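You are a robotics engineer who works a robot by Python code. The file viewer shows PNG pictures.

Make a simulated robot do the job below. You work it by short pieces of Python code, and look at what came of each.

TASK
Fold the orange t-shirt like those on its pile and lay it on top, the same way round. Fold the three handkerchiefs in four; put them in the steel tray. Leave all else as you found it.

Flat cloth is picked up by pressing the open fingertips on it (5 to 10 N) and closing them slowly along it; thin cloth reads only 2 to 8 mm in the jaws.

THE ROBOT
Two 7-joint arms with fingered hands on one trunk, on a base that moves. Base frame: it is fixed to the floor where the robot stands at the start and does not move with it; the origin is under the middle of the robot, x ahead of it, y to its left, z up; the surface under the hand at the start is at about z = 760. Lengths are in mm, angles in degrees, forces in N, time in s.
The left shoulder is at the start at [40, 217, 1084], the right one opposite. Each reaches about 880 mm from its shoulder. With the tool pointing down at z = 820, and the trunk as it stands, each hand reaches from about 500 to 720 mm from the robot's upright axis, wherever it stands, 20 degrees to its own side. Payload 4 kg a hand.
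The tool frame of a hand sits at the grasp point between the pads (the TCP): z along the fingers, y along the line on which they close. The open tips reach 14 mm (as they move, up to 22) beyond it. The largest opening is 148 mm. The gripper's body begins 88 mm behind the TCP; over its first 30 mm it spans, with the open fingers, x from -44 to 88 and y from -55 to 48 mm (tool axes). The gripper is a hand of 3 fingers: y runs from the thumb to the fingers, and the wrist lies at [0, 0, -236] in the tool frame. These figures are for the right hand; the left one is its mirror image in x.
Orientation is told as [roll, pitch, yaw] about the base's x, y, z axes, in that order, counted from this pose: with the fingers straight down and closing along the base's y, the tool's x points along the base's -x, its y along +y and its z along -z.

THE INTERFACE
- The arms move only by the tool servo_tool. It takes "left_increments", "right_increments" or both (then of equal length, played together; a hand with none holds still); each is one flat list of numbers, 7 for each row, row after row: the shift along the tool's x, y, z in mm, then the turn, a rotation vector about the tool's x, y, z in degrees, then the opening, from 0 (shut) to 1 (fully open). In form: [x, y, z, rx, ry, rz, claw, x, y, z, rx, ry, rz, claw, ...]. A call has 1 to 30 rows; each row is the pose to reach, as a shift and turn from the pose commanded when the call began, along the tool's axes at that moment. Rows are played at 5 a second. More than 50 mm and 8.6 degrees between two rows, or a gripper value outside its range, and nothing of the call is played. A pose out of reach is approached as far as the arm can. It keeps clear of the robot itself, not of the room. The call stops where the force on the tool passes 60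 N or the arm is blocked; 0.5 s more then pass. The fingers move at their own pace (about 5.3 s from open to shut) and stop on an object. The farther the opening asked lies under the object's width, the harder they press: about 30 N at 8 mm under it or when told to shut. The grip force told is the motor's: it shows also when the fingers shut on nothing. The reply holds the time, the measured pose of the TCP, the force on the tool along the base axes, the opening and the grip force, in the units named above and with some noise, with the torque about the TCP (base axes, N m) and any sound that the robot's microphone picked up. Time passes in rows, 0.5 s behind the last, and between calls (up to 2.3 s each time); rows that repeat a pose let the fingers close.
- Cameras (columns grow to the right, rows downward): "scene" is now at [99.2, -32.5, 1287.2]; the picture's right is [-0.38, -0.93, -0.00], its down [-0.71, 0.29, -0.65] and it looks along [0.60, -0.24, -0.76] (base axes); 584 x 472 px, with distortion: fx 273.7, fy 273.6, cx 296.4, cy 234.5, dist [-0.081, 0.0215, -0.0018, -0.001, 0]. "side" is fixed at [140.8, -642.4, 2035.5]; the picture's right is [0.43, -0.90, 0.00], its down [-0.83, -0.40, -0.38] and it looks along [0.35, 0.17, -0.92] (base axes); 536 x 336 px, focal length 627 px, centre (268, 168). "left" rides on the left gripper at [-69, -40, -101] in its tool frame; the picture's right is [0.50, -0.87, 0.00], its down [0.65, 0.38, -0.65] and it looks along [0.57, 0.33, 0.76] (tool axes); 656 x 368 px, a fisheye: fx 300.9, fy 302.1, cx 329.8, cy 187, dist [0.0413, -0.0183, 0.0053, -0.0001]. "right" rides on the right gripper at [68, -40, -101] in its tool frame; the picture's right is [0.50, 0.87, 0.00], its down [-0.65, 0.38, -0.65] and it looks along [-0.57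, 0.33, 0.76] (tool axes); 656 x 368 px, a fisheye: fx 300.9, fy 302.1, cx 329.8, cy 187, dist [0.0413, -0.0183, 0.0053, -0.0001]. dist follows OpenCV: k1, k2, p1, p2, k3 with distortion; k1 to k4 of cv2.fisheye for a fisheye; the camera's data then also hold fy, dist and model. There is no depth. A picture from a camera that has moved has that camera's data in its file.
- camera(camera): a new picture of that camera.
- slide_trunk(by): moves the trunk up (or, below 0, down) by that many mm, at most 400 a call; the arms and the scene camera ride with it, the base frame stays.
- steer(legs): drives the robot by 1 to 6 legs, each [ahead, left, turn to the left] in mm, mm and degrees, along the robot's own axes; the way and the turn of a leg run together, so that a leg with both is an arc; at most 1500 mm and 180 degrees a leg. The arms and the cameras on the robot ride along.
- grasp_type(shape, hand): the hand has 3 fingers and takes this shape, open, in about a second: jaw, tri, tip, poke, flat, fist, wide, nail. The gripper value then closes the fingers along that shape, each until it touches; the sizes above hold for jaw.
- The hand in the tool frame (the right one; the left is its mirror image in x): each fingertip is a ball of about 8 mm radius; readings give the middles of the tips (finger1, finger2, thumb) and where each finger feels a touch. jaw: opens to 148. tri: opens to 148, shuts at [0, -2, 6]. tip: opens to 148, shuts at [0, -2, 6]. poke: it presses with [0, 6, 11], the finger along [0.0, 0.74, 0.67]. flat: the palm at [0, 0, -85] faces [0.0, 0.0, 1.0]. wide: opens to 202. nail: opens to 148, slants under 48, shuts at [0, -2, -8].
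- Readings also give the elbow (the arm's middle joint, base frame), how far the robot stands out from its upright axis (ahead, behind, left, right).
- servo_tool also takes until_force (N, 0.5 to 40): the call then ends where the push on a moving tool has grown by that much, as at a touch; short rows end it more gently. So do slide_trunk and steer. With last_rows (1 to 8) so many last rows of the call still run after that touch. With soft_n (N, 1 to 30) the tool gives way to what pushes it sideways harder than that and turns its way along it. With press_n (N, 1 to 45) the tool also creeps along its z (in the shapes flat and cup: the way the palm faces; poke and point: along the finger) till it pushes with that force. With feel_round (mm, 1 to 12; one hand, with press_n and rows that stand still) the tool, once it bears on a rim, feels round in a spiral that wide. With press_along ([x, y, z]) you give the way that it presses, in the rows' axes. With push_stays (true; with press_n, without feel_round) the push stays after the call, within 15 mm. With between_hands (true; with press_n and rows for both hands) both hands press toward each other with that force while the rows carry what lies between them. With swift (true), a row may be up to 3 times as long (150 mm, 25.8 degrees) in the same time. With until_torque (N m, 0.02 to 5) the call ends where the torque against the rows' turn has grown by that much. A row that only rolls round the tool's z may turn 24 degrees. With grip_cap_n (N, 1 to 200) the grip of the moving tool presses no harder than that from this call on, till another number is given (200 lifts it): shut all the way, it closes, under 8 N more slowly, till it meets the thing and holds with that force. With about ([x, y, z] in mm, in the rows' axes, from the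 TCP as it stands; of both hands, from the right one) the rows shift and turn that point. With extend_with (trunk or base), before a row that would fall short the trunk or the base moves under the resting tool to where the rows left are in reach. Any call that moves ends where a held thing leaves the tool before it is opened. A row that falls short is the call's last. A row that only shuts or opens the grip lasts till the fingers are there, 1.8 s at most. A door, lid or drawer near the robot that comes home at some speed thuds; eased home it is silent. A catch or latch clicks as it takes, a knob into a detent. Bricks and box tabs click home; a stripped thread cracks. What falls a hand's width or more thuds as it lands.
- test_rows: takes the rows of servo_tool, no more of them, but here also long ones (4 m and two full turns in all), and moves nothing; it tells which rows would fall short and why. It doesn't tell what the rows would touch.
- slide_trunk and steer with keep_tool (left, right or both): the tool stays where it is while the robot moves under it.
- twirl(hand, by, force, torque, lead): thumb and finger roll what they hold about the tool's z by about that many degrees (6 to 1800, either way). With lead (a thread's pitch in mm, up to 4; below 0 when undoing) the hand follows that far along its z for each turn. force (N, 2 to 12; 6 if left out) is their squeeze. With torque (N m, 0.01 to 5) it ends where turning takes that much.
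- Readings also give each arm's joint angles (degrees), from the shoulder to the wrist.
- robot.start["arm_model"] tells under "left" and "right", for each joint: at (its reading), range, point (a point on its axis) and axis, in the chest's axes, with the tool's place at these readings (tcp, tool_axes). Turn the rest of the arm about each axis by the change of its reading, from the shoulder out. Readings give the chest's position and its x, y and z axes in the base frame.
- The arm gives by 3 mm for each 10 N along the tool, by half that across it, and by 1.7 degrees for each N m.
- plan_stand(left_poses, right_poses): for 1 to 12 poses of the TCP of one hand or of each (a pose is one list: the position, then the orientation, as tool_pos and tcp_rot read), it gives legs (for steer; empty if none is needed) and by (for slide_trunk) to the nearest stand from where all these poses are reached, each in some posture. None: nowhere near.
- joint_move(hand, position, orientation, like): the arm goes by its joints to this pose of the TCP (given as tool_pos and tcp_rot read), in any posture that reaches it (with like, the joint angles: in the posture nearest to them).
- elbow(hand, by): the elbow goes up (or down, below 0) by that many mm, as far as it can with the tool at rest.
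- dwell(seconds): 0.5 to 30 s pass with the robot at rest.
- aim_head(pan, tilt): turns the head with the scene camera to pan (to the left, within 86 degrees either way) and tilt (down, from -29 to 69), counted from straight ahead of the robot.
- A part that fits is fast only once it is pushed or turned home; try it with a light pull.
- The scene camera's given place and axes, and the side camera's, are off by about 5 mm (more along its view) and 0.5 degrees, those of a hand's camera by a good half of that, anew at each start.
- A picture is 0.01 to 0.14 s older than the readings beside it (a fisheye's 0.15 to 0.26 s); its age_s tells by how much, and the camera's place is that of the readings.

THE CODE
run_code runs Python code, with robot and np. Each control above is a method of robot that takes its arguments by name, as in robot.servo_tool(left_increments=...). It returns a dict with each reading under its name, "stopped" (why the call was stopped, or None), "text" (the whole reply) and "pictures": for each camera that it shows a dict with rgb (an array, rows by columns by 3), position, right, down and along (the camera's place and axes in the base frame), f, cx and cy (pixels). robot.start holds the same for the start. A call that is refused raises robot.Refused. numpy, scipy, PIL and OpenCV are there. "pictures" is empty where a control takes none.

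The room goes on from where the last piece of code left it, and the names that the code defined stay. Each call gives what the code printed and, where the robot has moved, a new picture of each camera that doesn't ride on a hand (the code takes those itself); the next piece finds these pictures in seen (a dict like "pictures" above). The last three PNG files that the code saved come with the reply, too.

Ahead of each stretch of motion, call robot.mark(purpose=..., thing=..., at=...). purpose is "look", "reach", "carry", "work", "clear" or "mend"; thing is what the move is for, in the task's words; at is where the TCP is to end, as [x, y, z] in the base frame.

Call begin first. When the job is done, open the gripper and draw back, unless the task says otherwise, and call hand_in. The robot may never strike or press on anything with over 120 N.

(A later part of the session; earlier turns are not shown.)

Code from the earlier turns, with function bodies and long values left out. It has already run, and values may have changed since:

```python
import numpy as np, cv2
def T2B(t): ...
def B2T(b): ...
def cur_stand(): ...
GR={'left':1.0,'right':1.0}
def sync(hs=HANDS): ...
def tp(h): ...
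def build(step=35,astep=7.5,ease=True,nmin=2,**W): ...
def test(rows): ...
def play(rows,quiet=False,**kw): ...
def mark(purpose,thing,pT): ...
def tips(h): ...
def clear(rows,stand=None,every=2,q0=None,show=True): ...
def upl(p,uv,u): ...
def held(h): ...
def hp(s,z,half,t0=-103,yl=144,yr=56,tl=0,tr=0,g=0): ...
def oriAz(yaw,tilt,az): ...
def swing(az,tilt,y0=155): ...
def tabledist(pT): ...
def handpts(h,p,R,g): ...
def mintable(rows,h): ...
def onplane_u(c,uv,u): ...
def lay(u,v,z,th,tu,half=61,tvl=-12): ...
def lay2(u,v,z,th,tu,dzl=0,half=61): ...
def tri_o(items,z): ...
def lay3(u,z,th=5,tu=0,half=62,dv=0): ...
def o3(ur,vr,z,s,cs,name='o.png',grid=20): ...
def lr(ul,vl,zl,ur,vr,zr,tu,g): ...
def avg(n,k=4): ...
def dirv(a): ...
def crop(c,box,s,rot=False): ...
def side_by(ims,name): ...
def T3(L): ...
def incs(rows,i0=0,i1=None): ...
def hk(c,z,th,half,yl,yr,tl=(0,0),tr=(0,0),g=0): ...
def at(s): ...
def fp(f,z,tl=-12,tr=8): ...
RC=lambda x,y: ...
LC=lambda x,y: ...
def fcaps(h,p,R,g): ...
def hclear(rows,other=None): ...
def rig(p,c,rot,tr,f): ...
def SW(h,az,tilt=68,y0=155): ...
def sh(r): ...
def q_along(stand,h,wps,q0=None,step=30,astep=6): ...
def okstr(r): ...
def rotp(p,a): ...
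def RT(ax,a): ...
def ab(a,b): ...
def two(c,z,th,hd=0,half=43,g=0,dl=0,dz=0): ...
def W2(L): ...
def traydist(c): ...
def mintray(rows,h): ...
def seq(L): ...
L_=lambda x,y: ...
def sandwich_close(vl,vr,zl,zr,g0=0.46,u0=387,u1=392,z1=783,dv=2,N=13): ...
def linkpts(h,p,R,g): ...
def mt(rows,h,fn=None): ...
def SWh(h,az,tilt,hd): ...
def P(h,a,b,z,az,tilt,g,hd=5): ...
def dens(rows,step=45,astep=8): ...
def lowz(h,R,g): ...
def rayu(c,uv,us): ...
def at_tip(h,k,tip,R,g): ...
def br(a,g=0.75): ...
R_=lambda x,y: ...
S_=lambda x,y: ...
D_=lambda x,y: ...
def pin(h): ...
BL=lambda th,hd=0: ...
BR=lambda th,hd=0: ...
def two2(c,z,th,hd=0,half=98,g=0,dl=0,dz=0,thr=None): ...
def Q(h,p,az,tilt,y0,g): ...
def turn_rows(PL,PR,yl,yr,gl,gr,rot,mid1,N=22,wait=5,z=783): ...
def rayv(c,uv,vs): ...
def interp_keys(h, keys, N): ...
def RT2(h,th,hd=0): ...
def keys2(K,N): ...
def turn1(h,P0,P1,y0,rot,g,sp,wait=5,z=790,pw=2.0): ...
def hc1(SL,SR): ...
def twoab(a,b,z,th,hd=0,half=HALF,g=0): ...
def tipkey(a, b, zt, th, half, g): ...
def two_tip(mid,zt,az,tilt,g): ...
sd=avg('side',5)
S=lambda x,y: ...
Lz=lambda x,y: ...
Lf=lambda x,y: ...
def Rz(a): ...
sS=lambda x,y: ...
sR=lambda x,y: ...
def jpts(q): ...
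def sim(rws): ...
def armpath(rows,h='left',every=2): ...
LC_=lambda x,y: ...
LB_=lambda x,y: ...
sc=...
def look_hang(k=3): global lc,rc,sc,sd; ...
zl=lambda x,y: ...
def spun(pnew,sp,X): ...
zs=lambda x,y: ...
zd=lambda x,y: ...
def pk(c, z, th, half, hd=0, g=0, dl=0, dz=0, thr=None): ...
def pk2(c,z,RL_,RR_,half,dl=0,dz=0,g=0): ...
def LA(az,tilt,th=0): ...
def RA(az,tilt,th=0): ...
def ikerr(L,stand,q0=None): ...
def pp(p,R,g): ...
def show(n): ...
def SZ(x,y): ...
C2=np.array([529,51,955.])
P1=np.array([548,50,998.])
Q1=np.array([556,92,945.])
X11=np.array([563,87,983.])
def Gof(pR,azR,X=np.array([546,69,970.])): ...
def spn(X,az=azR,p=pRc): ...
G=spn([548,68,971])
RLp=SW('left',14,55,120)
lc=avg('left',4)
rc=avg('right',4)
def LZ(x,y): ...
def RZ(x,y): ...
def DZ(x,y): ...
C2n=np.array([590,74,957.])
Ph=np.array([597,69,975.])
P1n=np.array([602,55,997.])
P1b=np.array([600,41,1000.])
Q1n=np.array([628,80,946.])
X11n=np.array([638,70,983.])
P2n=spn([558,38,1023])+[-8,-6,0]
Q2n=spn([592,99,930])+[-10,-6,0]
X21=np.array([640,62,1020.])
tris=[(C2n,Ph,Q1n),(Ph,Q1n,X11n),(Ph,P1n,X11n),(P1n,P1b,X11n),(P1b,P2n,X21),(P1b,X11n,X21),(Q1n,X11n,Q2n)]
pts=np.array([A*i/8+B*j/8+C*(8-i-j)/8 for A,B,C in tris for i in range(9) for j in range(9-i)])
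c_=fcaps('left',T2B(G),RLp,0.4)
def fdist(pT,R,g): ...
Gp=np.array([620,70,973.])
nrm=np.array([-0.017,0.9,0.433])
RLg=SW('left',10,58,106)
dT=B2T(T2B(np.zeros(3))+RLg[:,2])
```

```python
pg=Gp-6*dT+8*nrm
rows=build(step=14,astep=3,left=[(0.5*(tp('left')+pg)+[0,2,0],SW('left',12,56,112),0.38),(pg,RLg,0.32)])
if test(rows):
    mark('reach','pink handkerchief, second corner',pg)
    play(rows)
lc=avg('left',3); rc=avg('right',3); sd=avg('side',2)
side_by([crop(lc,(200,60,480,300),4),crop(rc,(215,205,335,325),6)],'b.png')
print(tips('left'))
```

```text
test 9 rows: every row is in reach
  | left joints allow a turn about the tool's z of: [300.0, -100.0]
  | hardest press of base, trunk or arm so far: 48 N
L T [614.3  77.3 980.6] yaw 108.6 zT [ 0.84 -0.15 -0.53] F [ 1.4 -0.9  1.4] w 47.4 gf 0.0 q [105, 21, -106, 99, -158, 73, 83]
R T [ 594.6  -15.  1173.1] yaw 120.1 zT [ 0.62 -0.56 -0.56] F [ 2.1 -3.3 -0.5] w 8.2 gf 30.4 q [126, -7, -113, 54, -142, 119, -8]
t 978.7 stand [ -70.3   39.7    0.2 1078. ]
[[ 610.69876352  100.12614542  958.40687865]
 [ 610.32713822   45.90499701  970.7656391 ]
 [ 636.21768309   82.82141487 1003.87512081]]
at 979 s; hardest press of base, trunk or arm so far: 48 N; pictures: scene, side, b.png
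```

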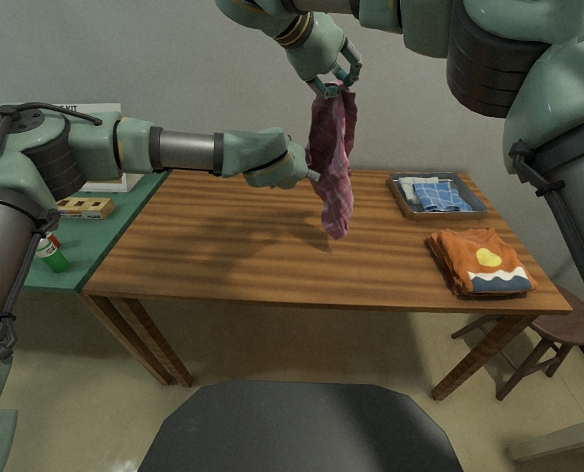

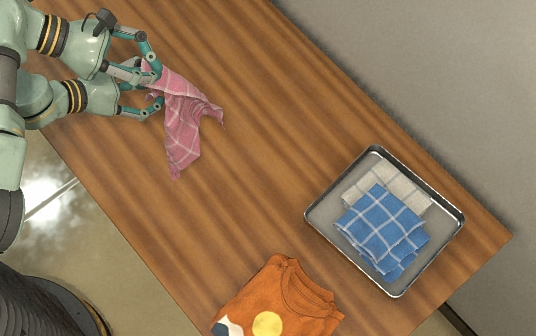

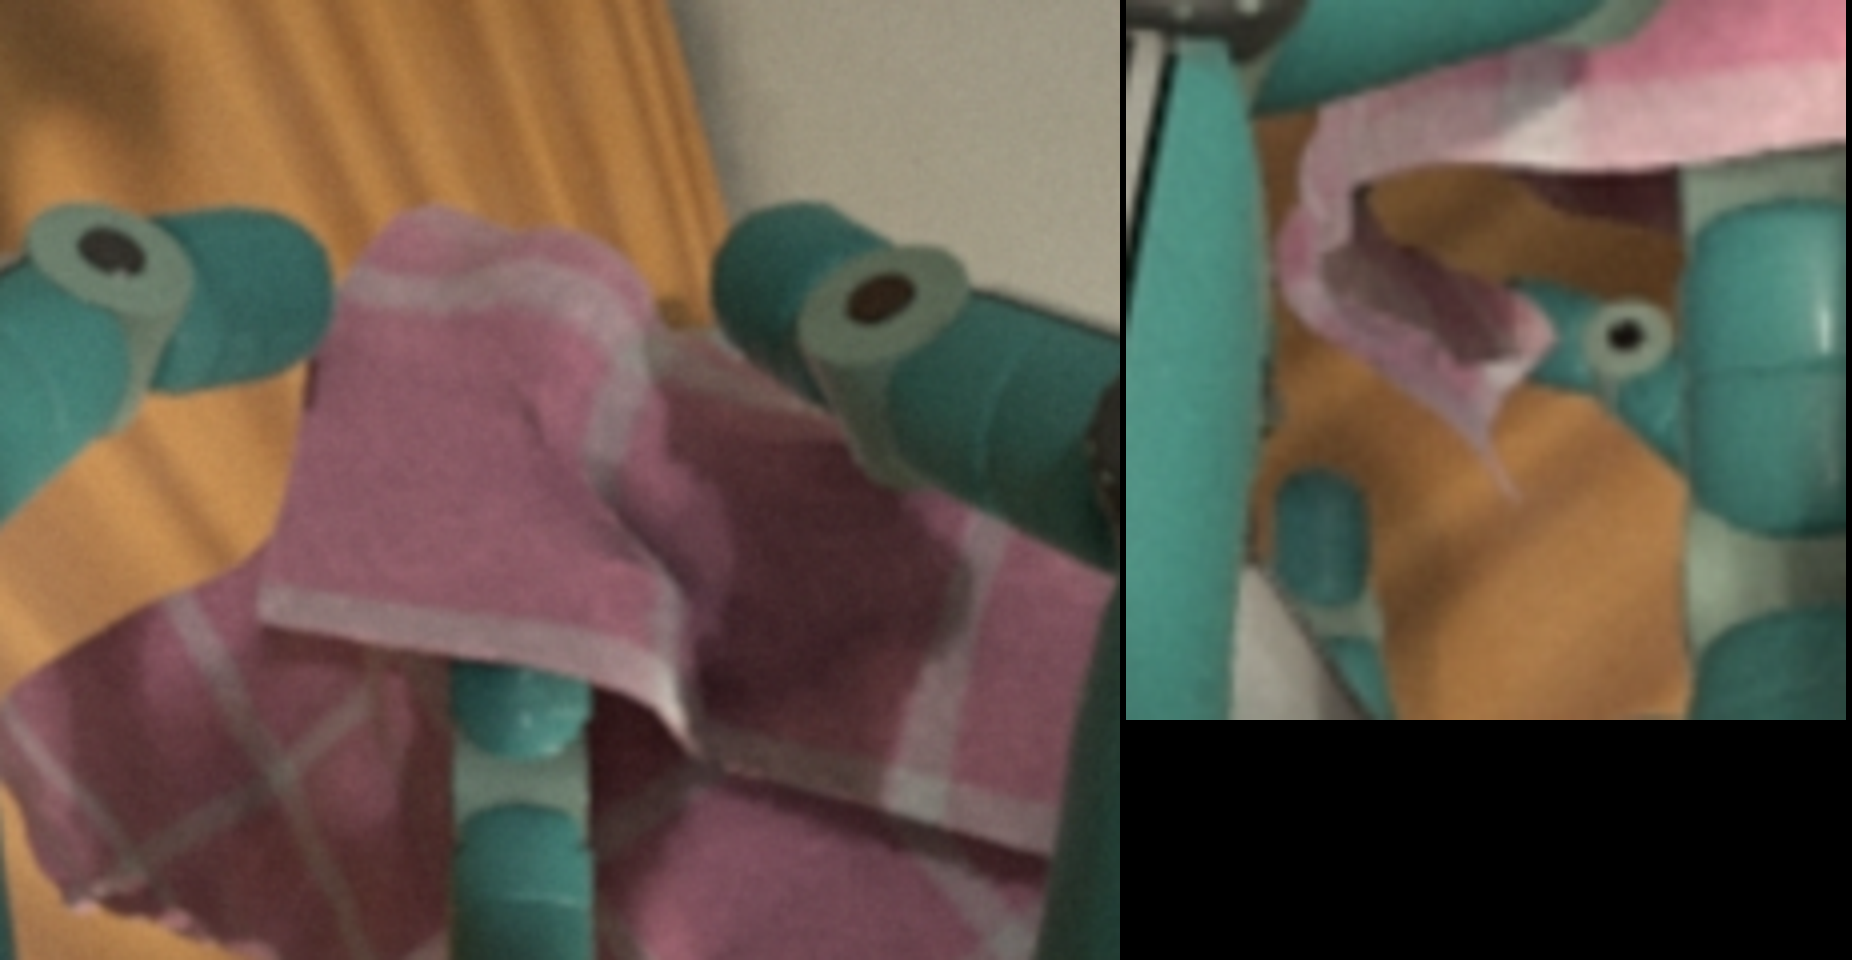

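```python
p1=Gp-6*dT+2*nrm+np.array([-1.5,0,-2])
N=10
rows={'left':[(T2B(pg+(p1-pg)*min(1,(i+1)/8)),RLg,max(0,0.32-0.037*(i+1))) for i in range(N)]}
mark('reach','pink handkerchief, second corner',p1)
play(rows)
lc=avg('left',3); rc=avg('right',3); sd=avg('side',2)
side_by([crop(lc,(200,60,480,300),4),crop(rc,(215,205,335,325),6)],'b.png')
print(tips('left'))
```

```text
| left_mean force: [1.05, -2.05, 1.91]
  | right_mean force: [0.42, -4.0, -0.52]
  | left joints allow a turn about the tool's z of: [300.0, -100.0]
  | hardest press of base, trunk or arm so far: 48 N
L T [612.9  72.3 975.3] yaw 108.7 zT [ 0.84 -0.15 -0.53] F [ 1.8 -1.4  1.9] w 16.6 gf 30.0 q [104, 20, -106, 99, -159, 73, 84]
R T [ 594.5  -14.9 1173.2] yaw 120.0 zT [ 0.62 -0.56 -0.56] F [ 2.  -3.6 -0.6] w 8.2 gf 30.0 q [126, -7, -113, 54, -142, 119, -8]
t 981.9 stand [ -70.3   39.7    0.2 1078. ]
[[613.06250238  77.0156794  970.4555679 ]
 [612.11060898  64.88705502 972.12899837]
 [620.09168843  73.77691795 981.54614804]]
at 983 s; hardest press of base, trunk or arm so far: 48 N; pictures: scene, side, b.png
```

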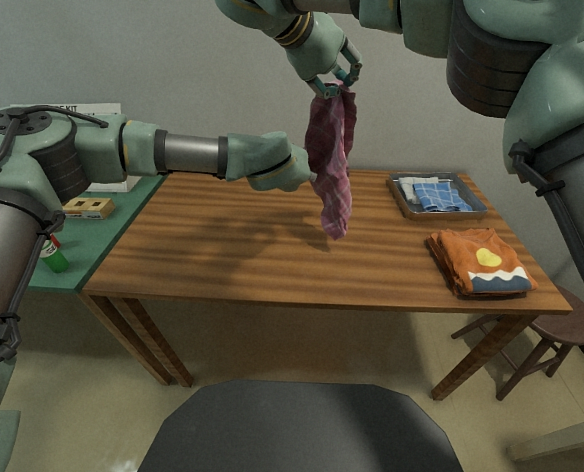

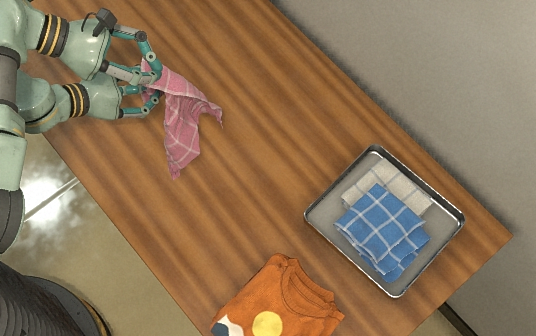

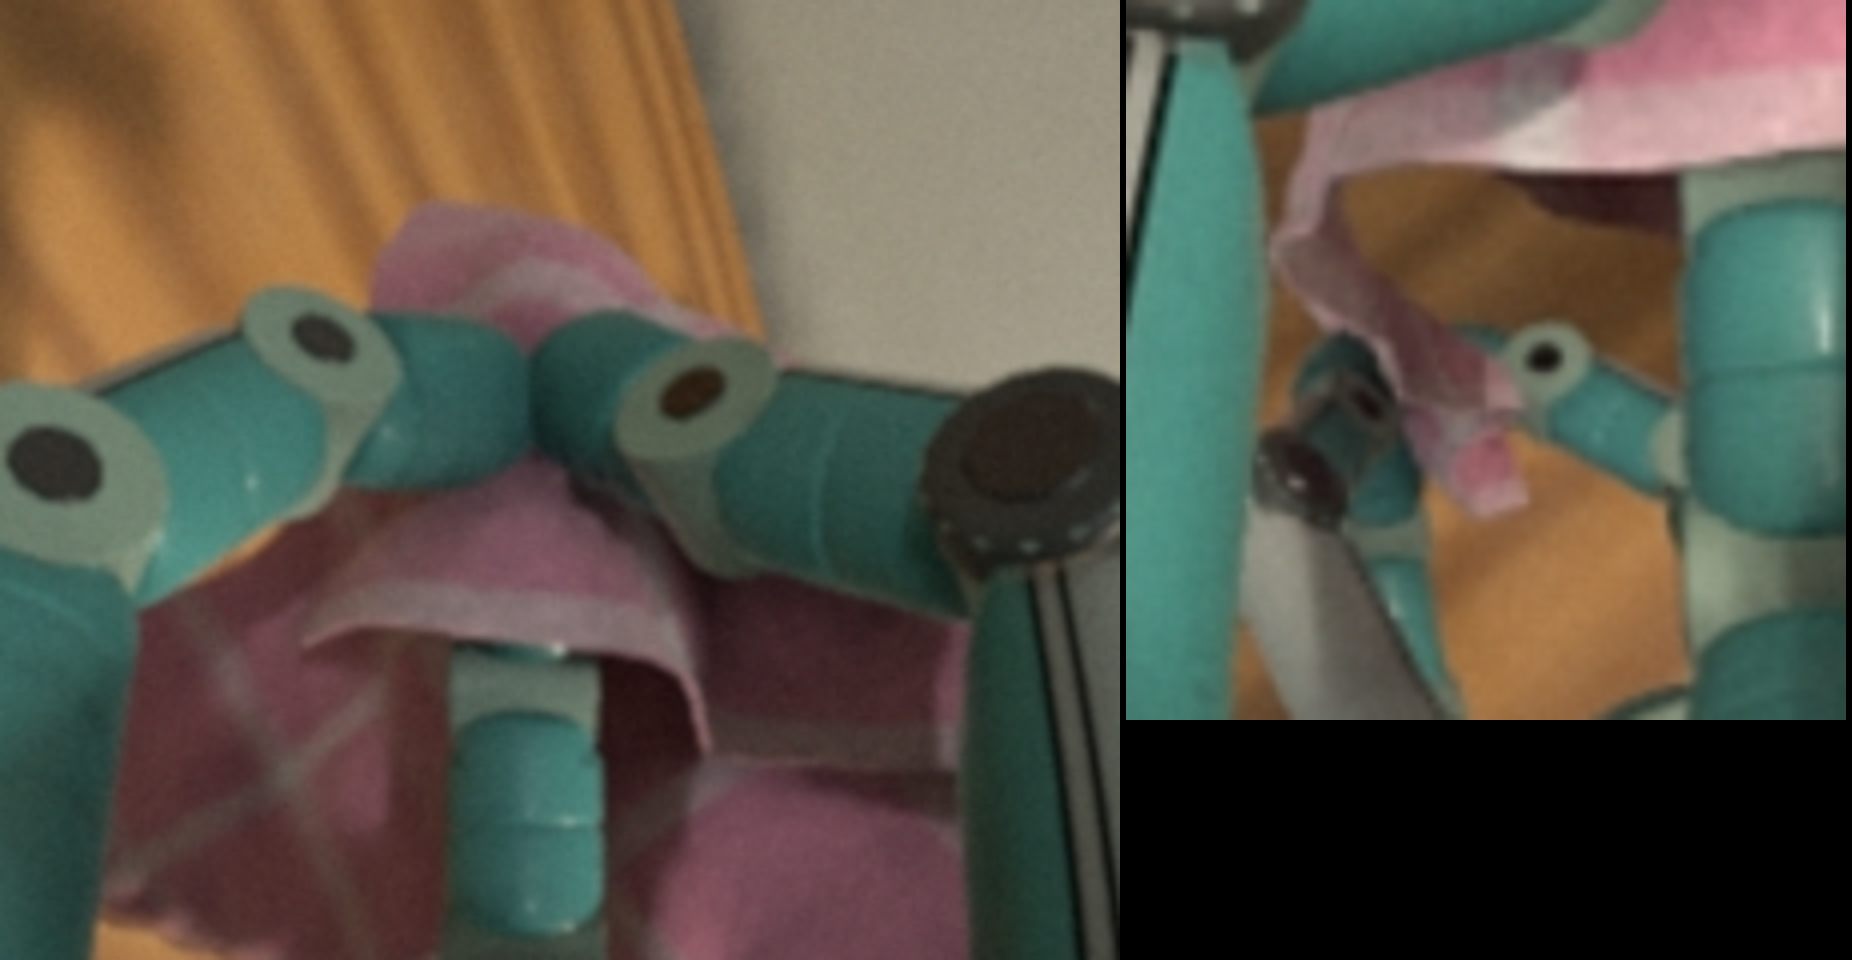

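```python
sync(); GR['left']=0; GR['right']=0
pl0=pin('left'); pr0=pin('right'); print(pl0,pr0,np.linalg.norm(pl0-pr0))
print(pp([500,0,900],RA(20,50),0)[0], pk2((500,40),900,RA(20,50),RA(20,50),110))
def spr(mid,elev,azl,L,RL_,RR_):
    e=np.array([np.sin(np.radians(azl))*np.cos(np.radians(elev)),np.cos(np.radians(azl))*np.cos(np.radians(elev)),np.sin(np.radians(elev))])
    m=np.array(mid,float)
    return (tuple(pp(m+e*L/2,RL_,0)),tuple(pp(m-e*L/2,RR_,0)))
Wp=[spr((600,42,1090),-46,6,215,SW('left',14,57,86),RA(-24,56)),
    spr((580,45,1105),-22,2,217,SW('left',19,55,58),RA(0,54)),
    spr((550,45,1090),0,0,221,SW('left',22,50,30),RA(22,50))]
rows=build(step=20,astep=4,**W2(Wp))
print(len(rows['left']),test(rows)); hclear(rows); clear(rows); armpath(rows)
print([round(np.linalg.norm((a[0]+6*a[1][:,2])-(b[0]+6*b[1][:,2]))) for a,b in zip(rows['left'],rows['right'])])
```

```text
[617.92537614  71.44513947 972.13233371] [ 598.19416127  -18.2790769  1169.84785427] 218.01647395561835
[np.float64(495.68092213764226), np.float64(-1.5720157813763098), np.float64(903.8567256581192)] (([np.float64(495.68092213764226), np.float64(148.4279842186237), np.float64(903.8567256581192)], array([[ 0.52417668, -0.37513779,  0.76453283],
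       [-0.53396699, -0.84413602, -0.04810033],
       [ 0.66341395, -0.38302222, -0.64278761]]), 0), ([np.float64(495.68092213764226), np.float64(-71.57201578137631), np.float64(903.8567256581192)], array([[ 0.52417668, -0.37513779,  0.76453283],
       [-0.53396699, -0.84413602, -0.04810033],
       [ 0.66341395, -0.38302222, -0.64278761]]), 0))
test 23 rows: every row is in reach
23 True
hand clearance (66, 3, 8, 8)
clearance (55, 4, 'wrist', 'wrist') ik err 0.3 {'left': [135, 33, -125, 105, -110, 46, -13], 'right': [113, 39, -91, 106, -128, 75, -29]}
elbow/wrist [([312, 365, 1157], [415, 111, 1102], np.float64(0.1)), ([303, 382, 1170], [414, 132, 1116], np.float64(0.5)), ([292, 398, 1186], [412, 152, 1132], np.float64(0.5)), ([281, 410, 1201], [410, 168, 1147], np.float64(0.4)), ([270, 420, 1216], [407, 182, 1163], np.float64(0.4)), ([258, 427, 1230], [403, 194, 1179], np.float64(0.5)), ([247, 433, 1244], [399, 204, 1194], np.float64(0.4)), ([237, 437, 1256], [395, 212, 1206], np.float64(0.4)), ([228, 439, 1268], [391, 218, 1219], np.float64(0.5)), ([218, 440, 1279], [387, 222, 1230], np.float64(0.4)), ([210, 440, 1289], [381, 225, 1240], np.float64(0.3)), ([206, 440, 1294], [378, 225, 1245], np.float64(0.1))]
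[ 135.   33. -124.  105. -110.   47.  -14.]
[217, 216, 216, 215, 215, 215, 215, 215, 215, 215, 215, 216, 216, 217, 217, 217, 218, 218, 219, 220, 220, 221, 221]
at 983 s; hardest press of base, trunk or arm so far: 48 N; pictures: scene, side
```

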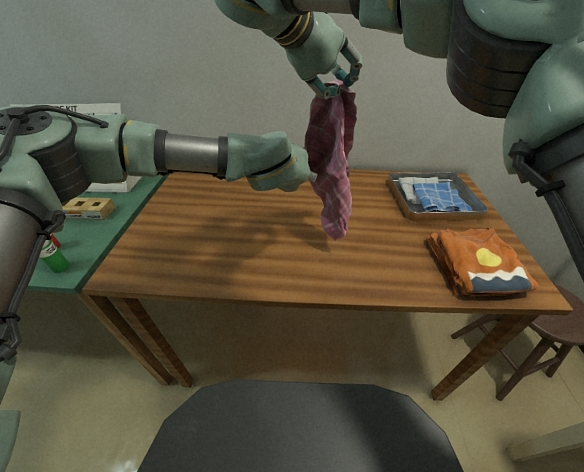

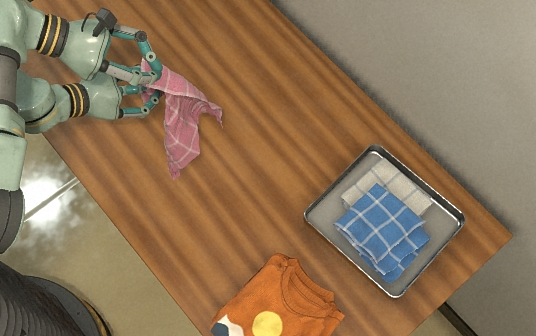

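```python
Wp[-1]=spr((550,45,1090),0,0,219,SW('left',22,50,30),RA(22,50))
rows=build(step=20,astep=4,**W2(Wp))
mark('work','pink handkerchief, spread by two corners',Wp[-1][0][0])
play(rows)
```

```text
| left joints allow a turn about the tool's z of: [160.0, -230.0]
  | right joints allow a turn about the tool's z of: [230.0, -160.0]
  | hardest press of base, trunk or arm so far: 48 N
L T [ 546.7  155.5 1093.5] yaw -1.7 zT [ 0.71 -0.29 -0.64] F [ 1.4 -0.8  1.4] w 16.1 gf 30.0 q [136, 33, -125, 106, -109, 46, -14]
R T [ 546.   -67.5 1094. ] yaw -178.3 zT [ 0.71  0.29 -0.64] F [-0.1 -4.4 -2.7] w 8.2 gf 29.1 q [113, 39, -91, 106, -128, 76, -28]
t 988.3 stand [ -70.3   39.7    0.2 1077.7]
at 988 s; hardest press of base, trunk or arm so far: 48 N; pictures: scene, side
```

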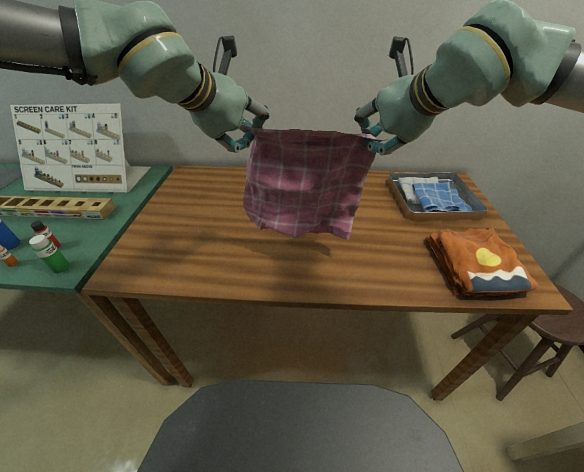

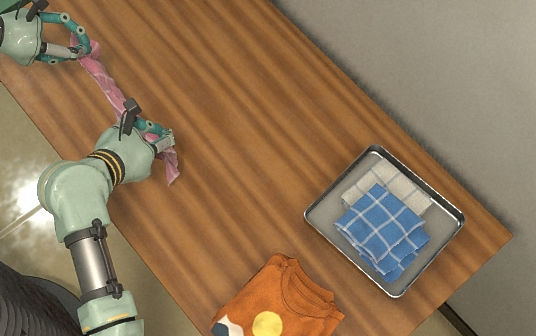

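```python
look_hang(3)
side_by([crop(lc,(0,0,656,368),1.5),crop(rc,(0,0,656,368),1.5)],'b.png')
side_by([crop(sc,(200,60,420,280),4.5),crop(sd,(40,0,260,200),4.5)],'a.png')
```

```text
at 990 s; hardest press of base, trunk or arm so far: 48 N; pictures: b.png, a.png
```

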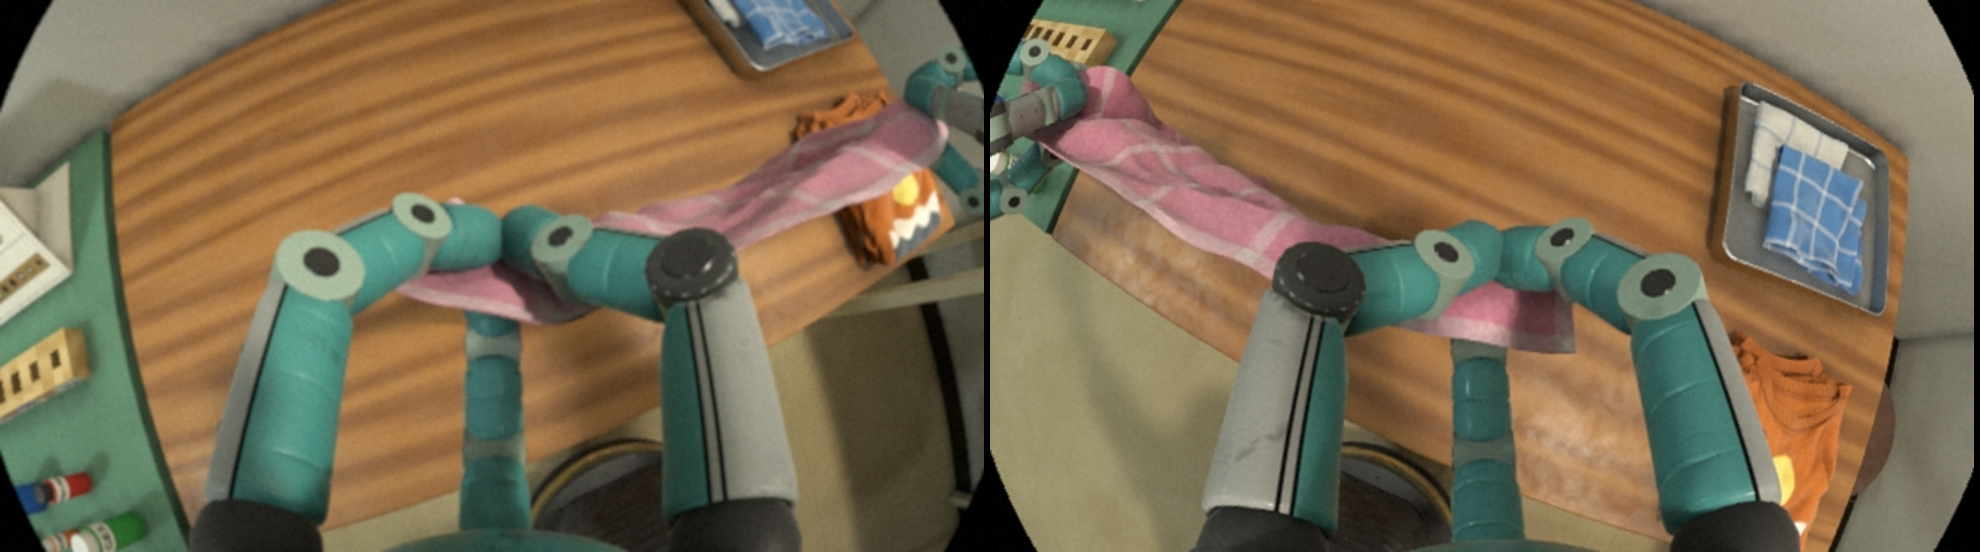

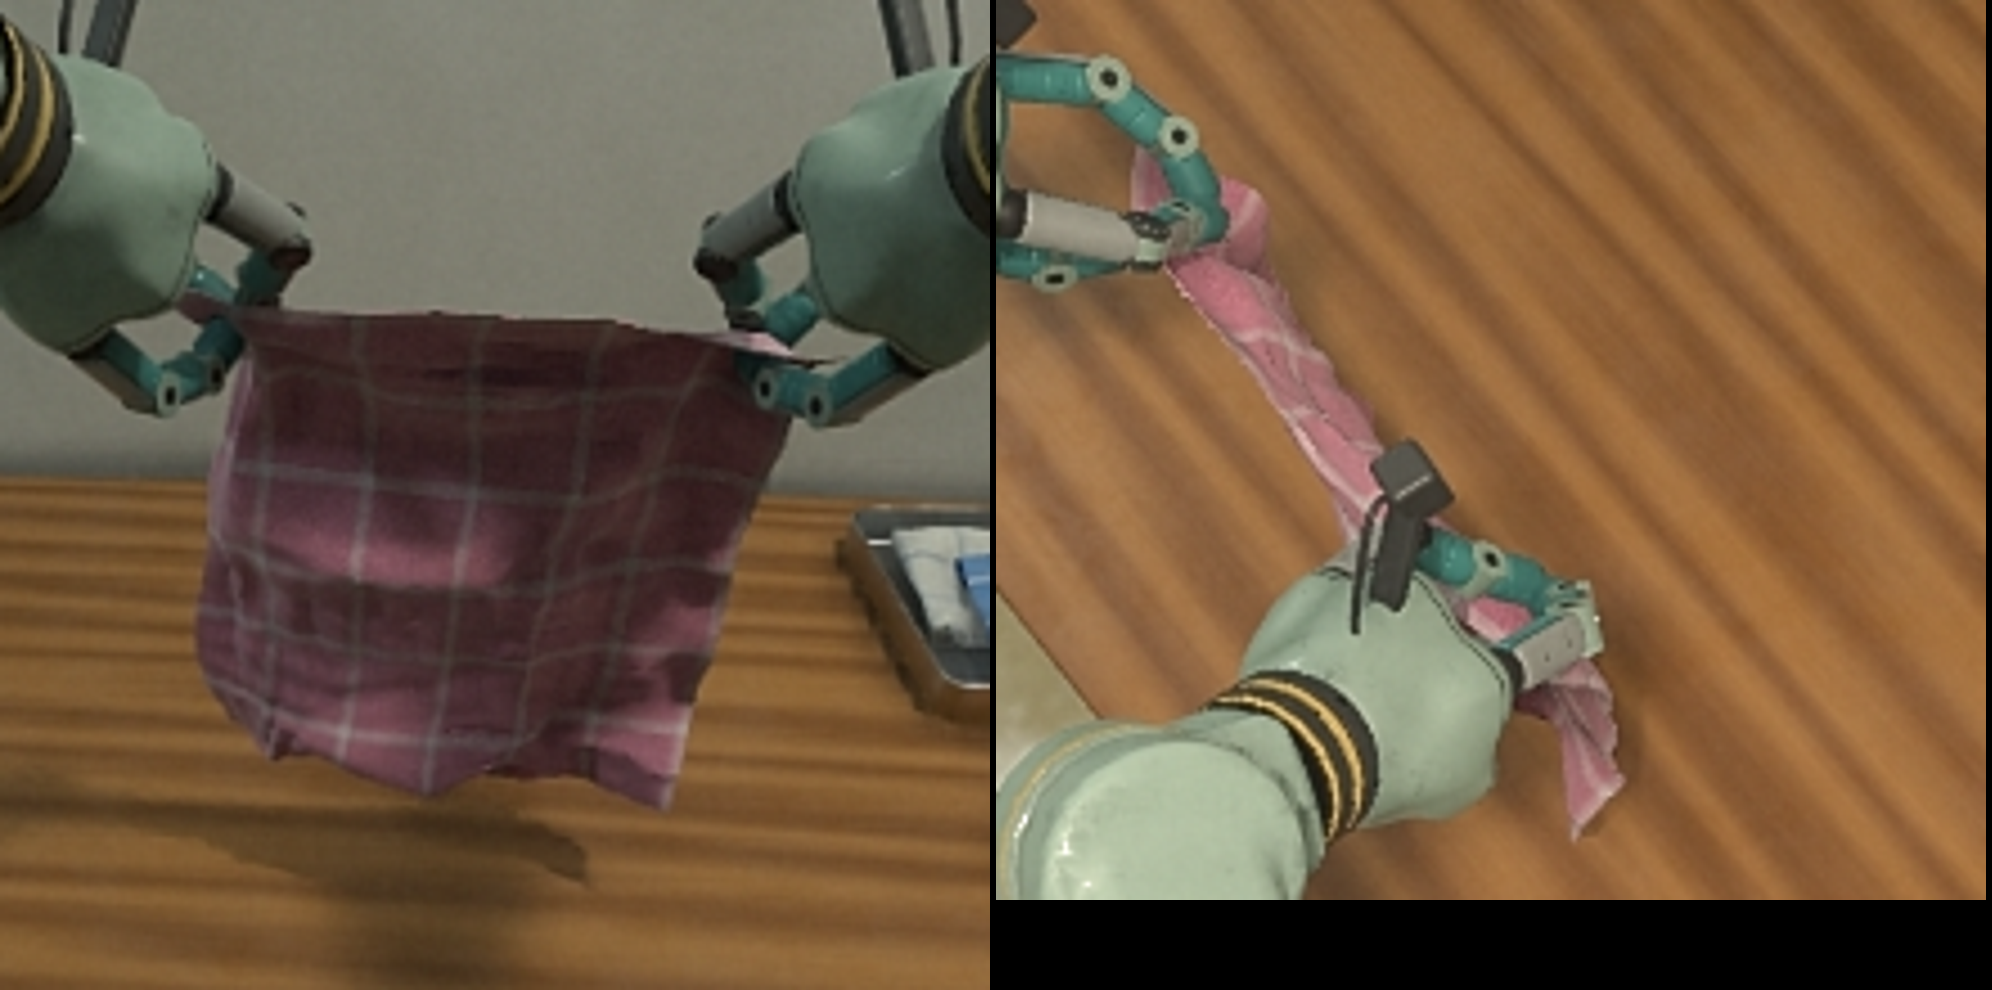

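```python
sc=avg('scene',6)
side_by([br(crop(sc,(225,110,305,250),7),0.6),crop(rc,(0,0,200,200),4.8)],'a.png')
side_by([br(crop(lc,(240,100,480,280),5),0.8)],'b.png')
```

```text
at 990 s; hardest press of base, trunk or arm so far: 48 N; pictures: a.png, b.png
```

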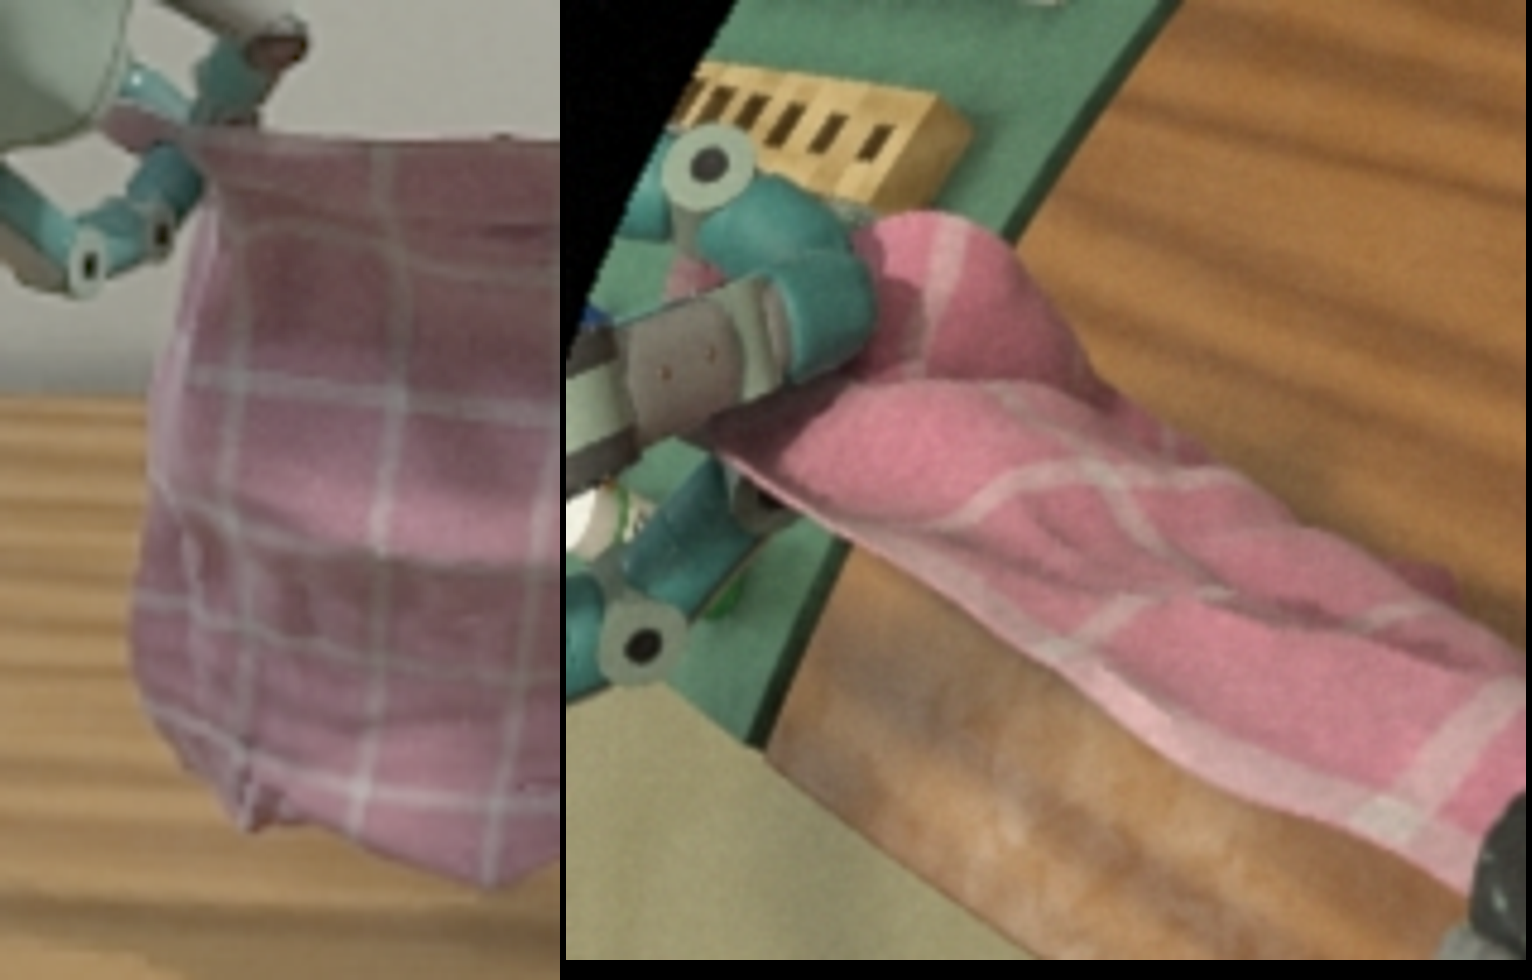

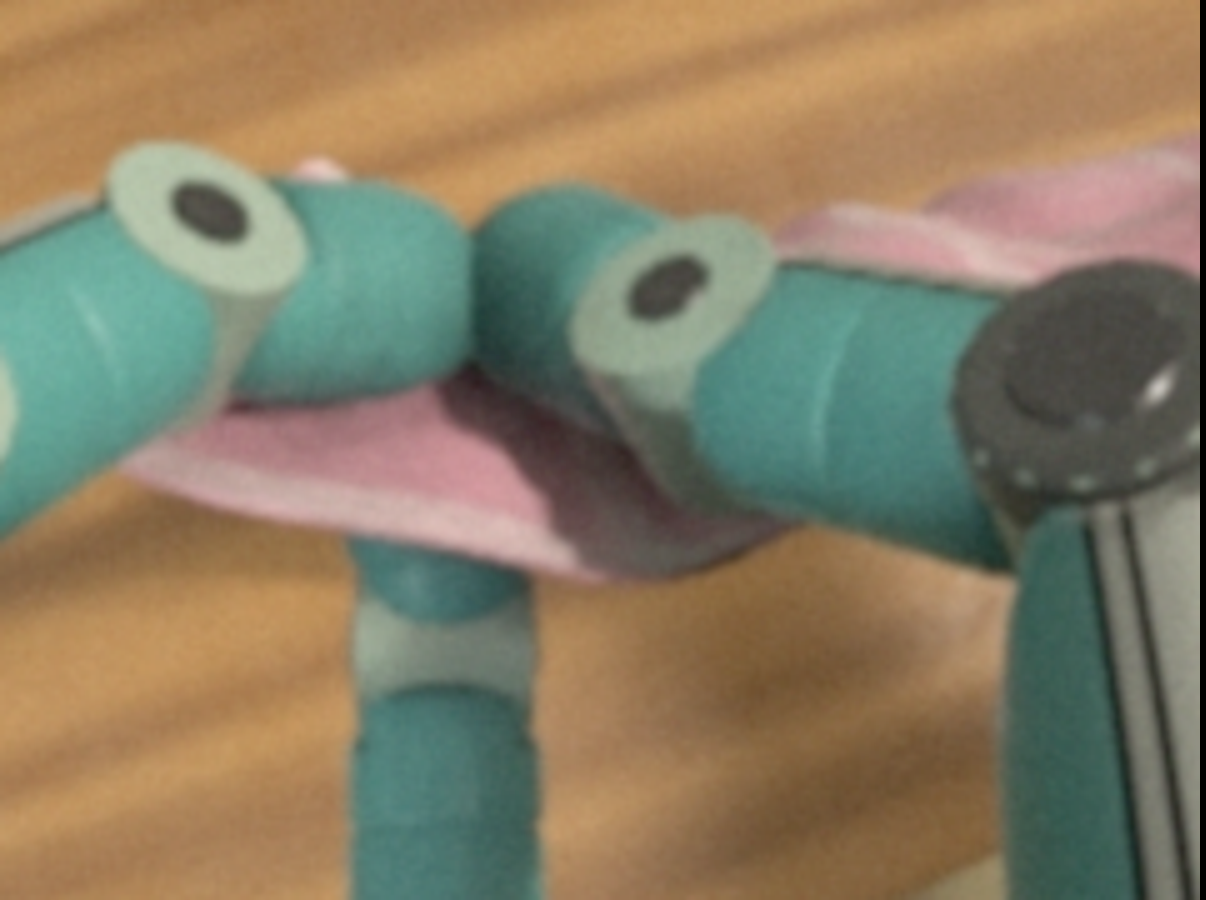

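```python
def LB(az,tilt,th=0): return RT((0,1,0),th)@SW('left',az,tilt,30)
stn=cur_stand()
for azl,azr in [(0,0),(8,12),(15,20)]:
    L=[pk2((440,45),1065,LB(azl+5,40),RA(azr+5,40),110),
       pk2((358,45),1040,LB(azl,28),RA(azr,28),110),
       pk2((358,45),905,LB(azl,28),RA(azr,28),110),
       pk2((425,45),872,LB(azl,26),RA(azr,26),110),
       pk2((505,45),852,LB(azl,24),RA(azr,24),110),
       pk2((635,45),858,LB(azl,24),RA(azr,24),110),
       pk2((560,45),860,LB(azl,32),RA(azr,32),110),
       pk2((485,45),785,LB(azl,34),RA(azr,34),110)]
    e=ikerr(L,stn); print(azl,azr); print('  L',e['left']); print('  R',e['right'])
```

```text
0 0
  L [(0, 122, -110), (0, 129, -97), (0, 138, -127), (0, 124, -123), (0, 104, -111), (0, 66, -91), (0, 98, -116), (0, 115, -147)]
  R [(0, 122, -130), (0, 128, -119), (0, 138, -140), (0, 124, -139), (0, 104, -134), (0, 66, -122), (0, 98, -139), (0, 114, -158)]
8 12
  L [(0, 123, -108), (0, 129, -96), (0, 139, -128), (0, 124, -123), (0, 105, -109), (0, 66, -87), (0, 98, -115), (0, 115, -150)]
  R [(0, 123, -125), (0, 129, -116), (0, 139, -138), (0, 124, -137), (0, 104, -130), (0, 66, -117), (0, 98, -134), (0, 115, -155)]
15 20
  L [(0, 122, -105), (0, 130, -95), (0, 139, -129), (0, 125, -123), (0, 104, -107), (0, 66, -84), (0, 98, -112), (0, 115, -150)]
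  R [(0, 122, -121), (0, 129, -113), (0, 139, -136), (0, 124, -134), (0, 104, -127), (0, 65, -112), (0, 98, -130), (0, 115, -152)]
at 990 s; hardest press of base, trunk or arm so far: 48 N; pictures: none, as the robot has not moved
```

```python
azl,azr=8,12
L=[pk2((450,45),1072,LB(15,40),RA(17,40),110),
   pk2((356,45),1040,LB(azl,29),RA(azr,29),110),
   pk2((350,45),935,LB(azl,28),RA(azr,28),110),
   pk2((380,45),892,LB(azl,28),RA(azr,28),110),
   pk2((440,45),868,LB(azl,26),RA(azr,26),110)]
rows=build(step=22,astep=4,**W2(L))
print(len(rows['left'])); hclear(rows); clear(rows)
if test(rows):
    mark('work','pink handkerchief, draw over the table edge',L[-1][0][0])
    play(rows)
look_hang(2)
side_by([br(crop(sc,(170,180,430,420),4),0.75),crop(sd,(0,60,220,300),4)],'a.png')
```

```text
22
hand clearance (114, 20, 1, 1)
clearance (120, 21, 'palm', 'palm') ik err 0.2 {'left': [125, 22, -135, 121, -122, 54, 20], 'right': [102, 35, -104, 121, -136, 86, -6]}
test 22 rows: every row is in reach
  | left joints allow a turn about the tool's z of: [200.0, -200.0]
  | right joints allow a turn about the tool's z of: [210.0, -200.0]
  | hardest press of base, trunk or arm so far: 48 N
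L T [436.9 155.2 873.4] yaw 19.3 zT [ 0.43 -0.06 -0.9 ] F [ 0.3 -0.5  1.5] w 16.0 gf 30.0 q [120, 26, -129, 122, -125, 63, 15]
R T [437.9 -66.4 873.3] yaw 164.8 zT [ 0.43  0.09 -0.9 ] F [ 0.1 -2.4 -2.3] w 8.2 gf 29.7 q [101, 35, -103, 122, -137, 87, -6]
t 994.4 stand [ -70.4   39.6    0.2 1078. ]
at 995 s; hardest press of base, trunk or arm so far: 48 N; pictures: scene, side, a.png
```

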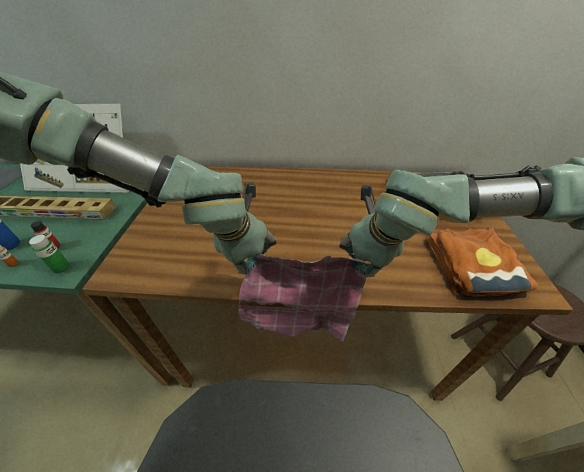

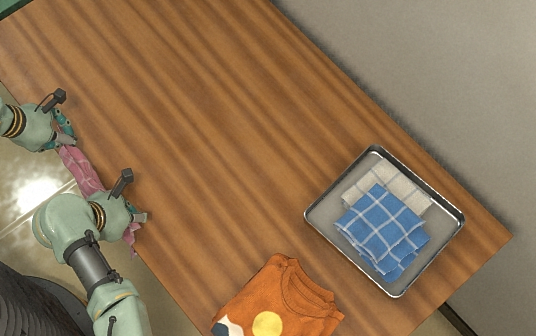

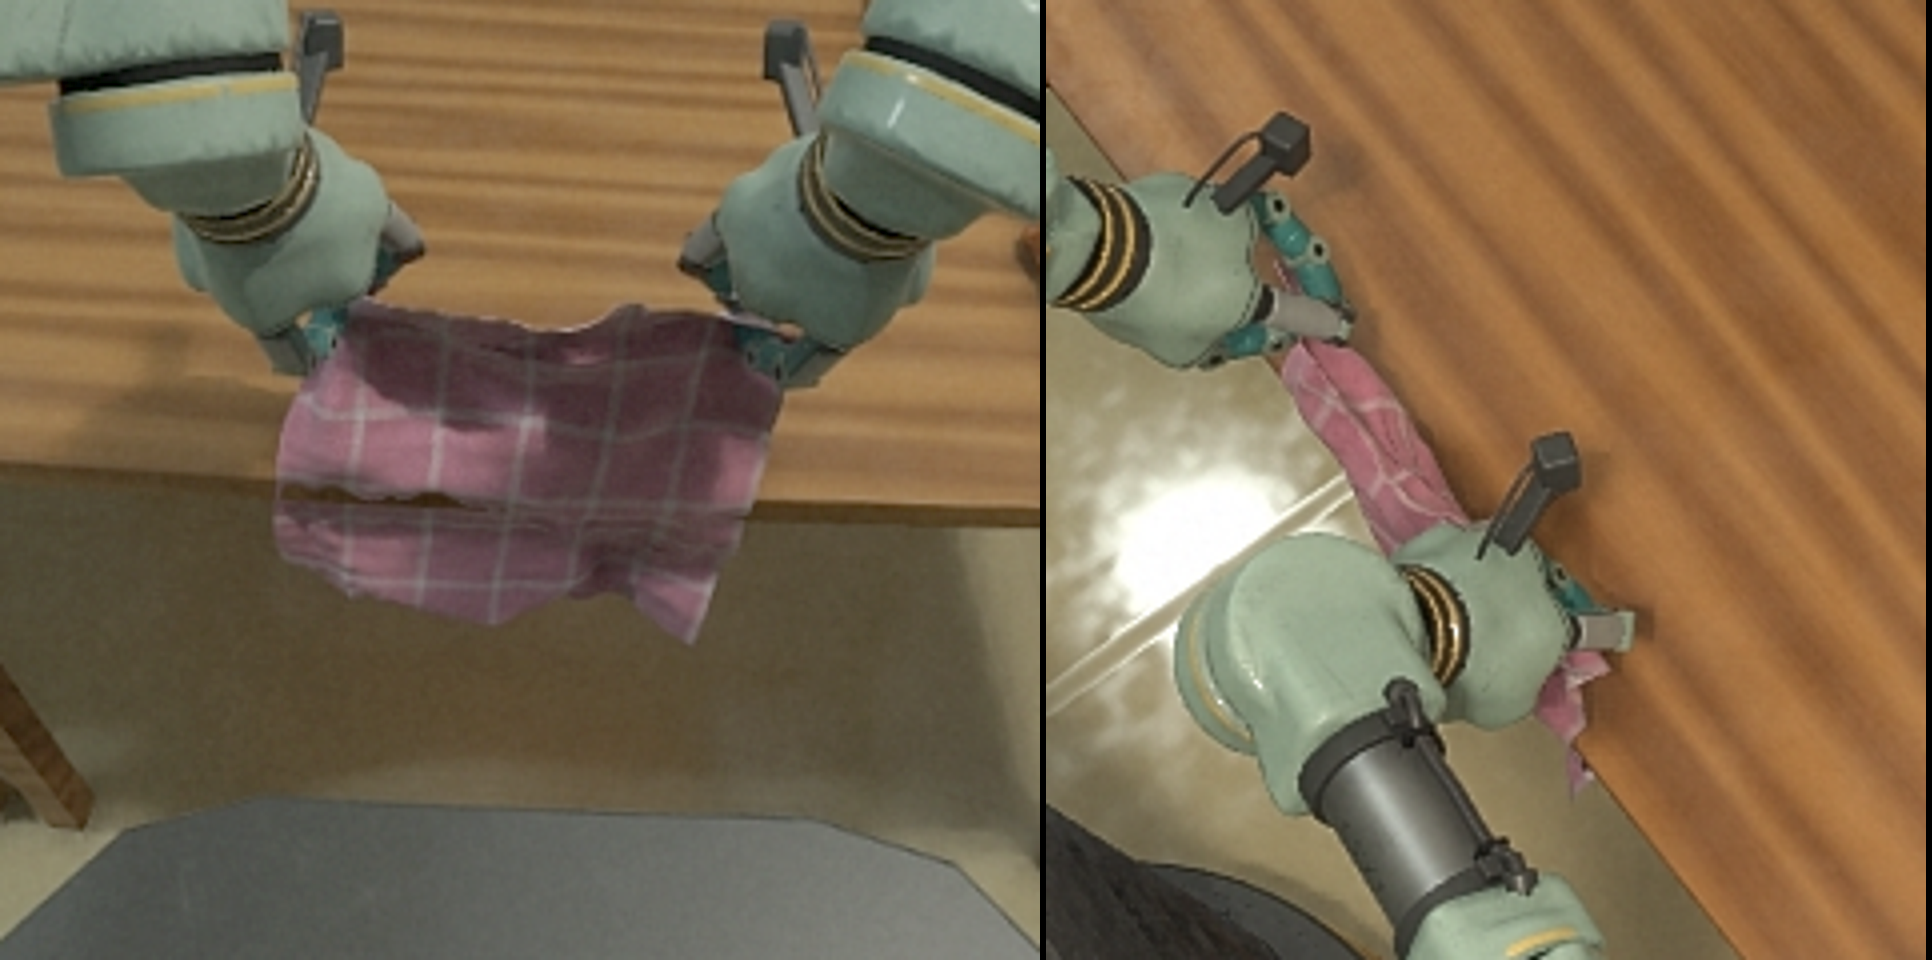

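```python
L=[pk2((505,45),852,LB(azl,24),RA(azr,24),111),
   pk2((570,45),852,LB(azl,24),RA(azr,24),111),
   pk2((632,45),858,LB(azl,24),RA(azr,24),111)]
rows=build(step=13,astep=4,**W2(L))
print(len(rows['left']))
mark('work','pink handkerchief, draw over the table edge',L[-1][0][0])
play(rows)
look_hang(3)
side_by([br(crop(sc,(190,160,410,340),4.5),0.75),crop(sd,(40,20,260,240),4)],'a.png')
side_by([crop(lc,(0,0,656,368),1.5),crop(rc,(0,0,656,368),1.5)],'b.png')
```

```text
17
  | left joints allow a turn about the tool's z of: [130.0, -210.0]
  | right joints allow a turn about the tool's z of: [240.0, -130.0]
  | hardest press of base, trunk or arm so far: 48 N
L T [630.  155.5 863.5] yaw 19.7 zT [ 0.4  -0.06 -0.91] F [ 0.8 -0.5  1.1] w 15.8 gf 29.9 q [106, 15, -123, 68, -98, 60, -32]
R T [630.3 -67.  863.4] yaw 164.2 zT [ 0.4   0.09 -0.91] F [ 0.1 -2.9 -2.1] w 8.2 gf 30.1 q [95, 20, -100, 68, -119, 76, -42]
t 998.9 stand [ -70.3   39.7    0.2 1078. ]
at 999 s; hardest press of base, trunk or arm so far: 48 N; pictures: scene, side, a.png, b.png
```

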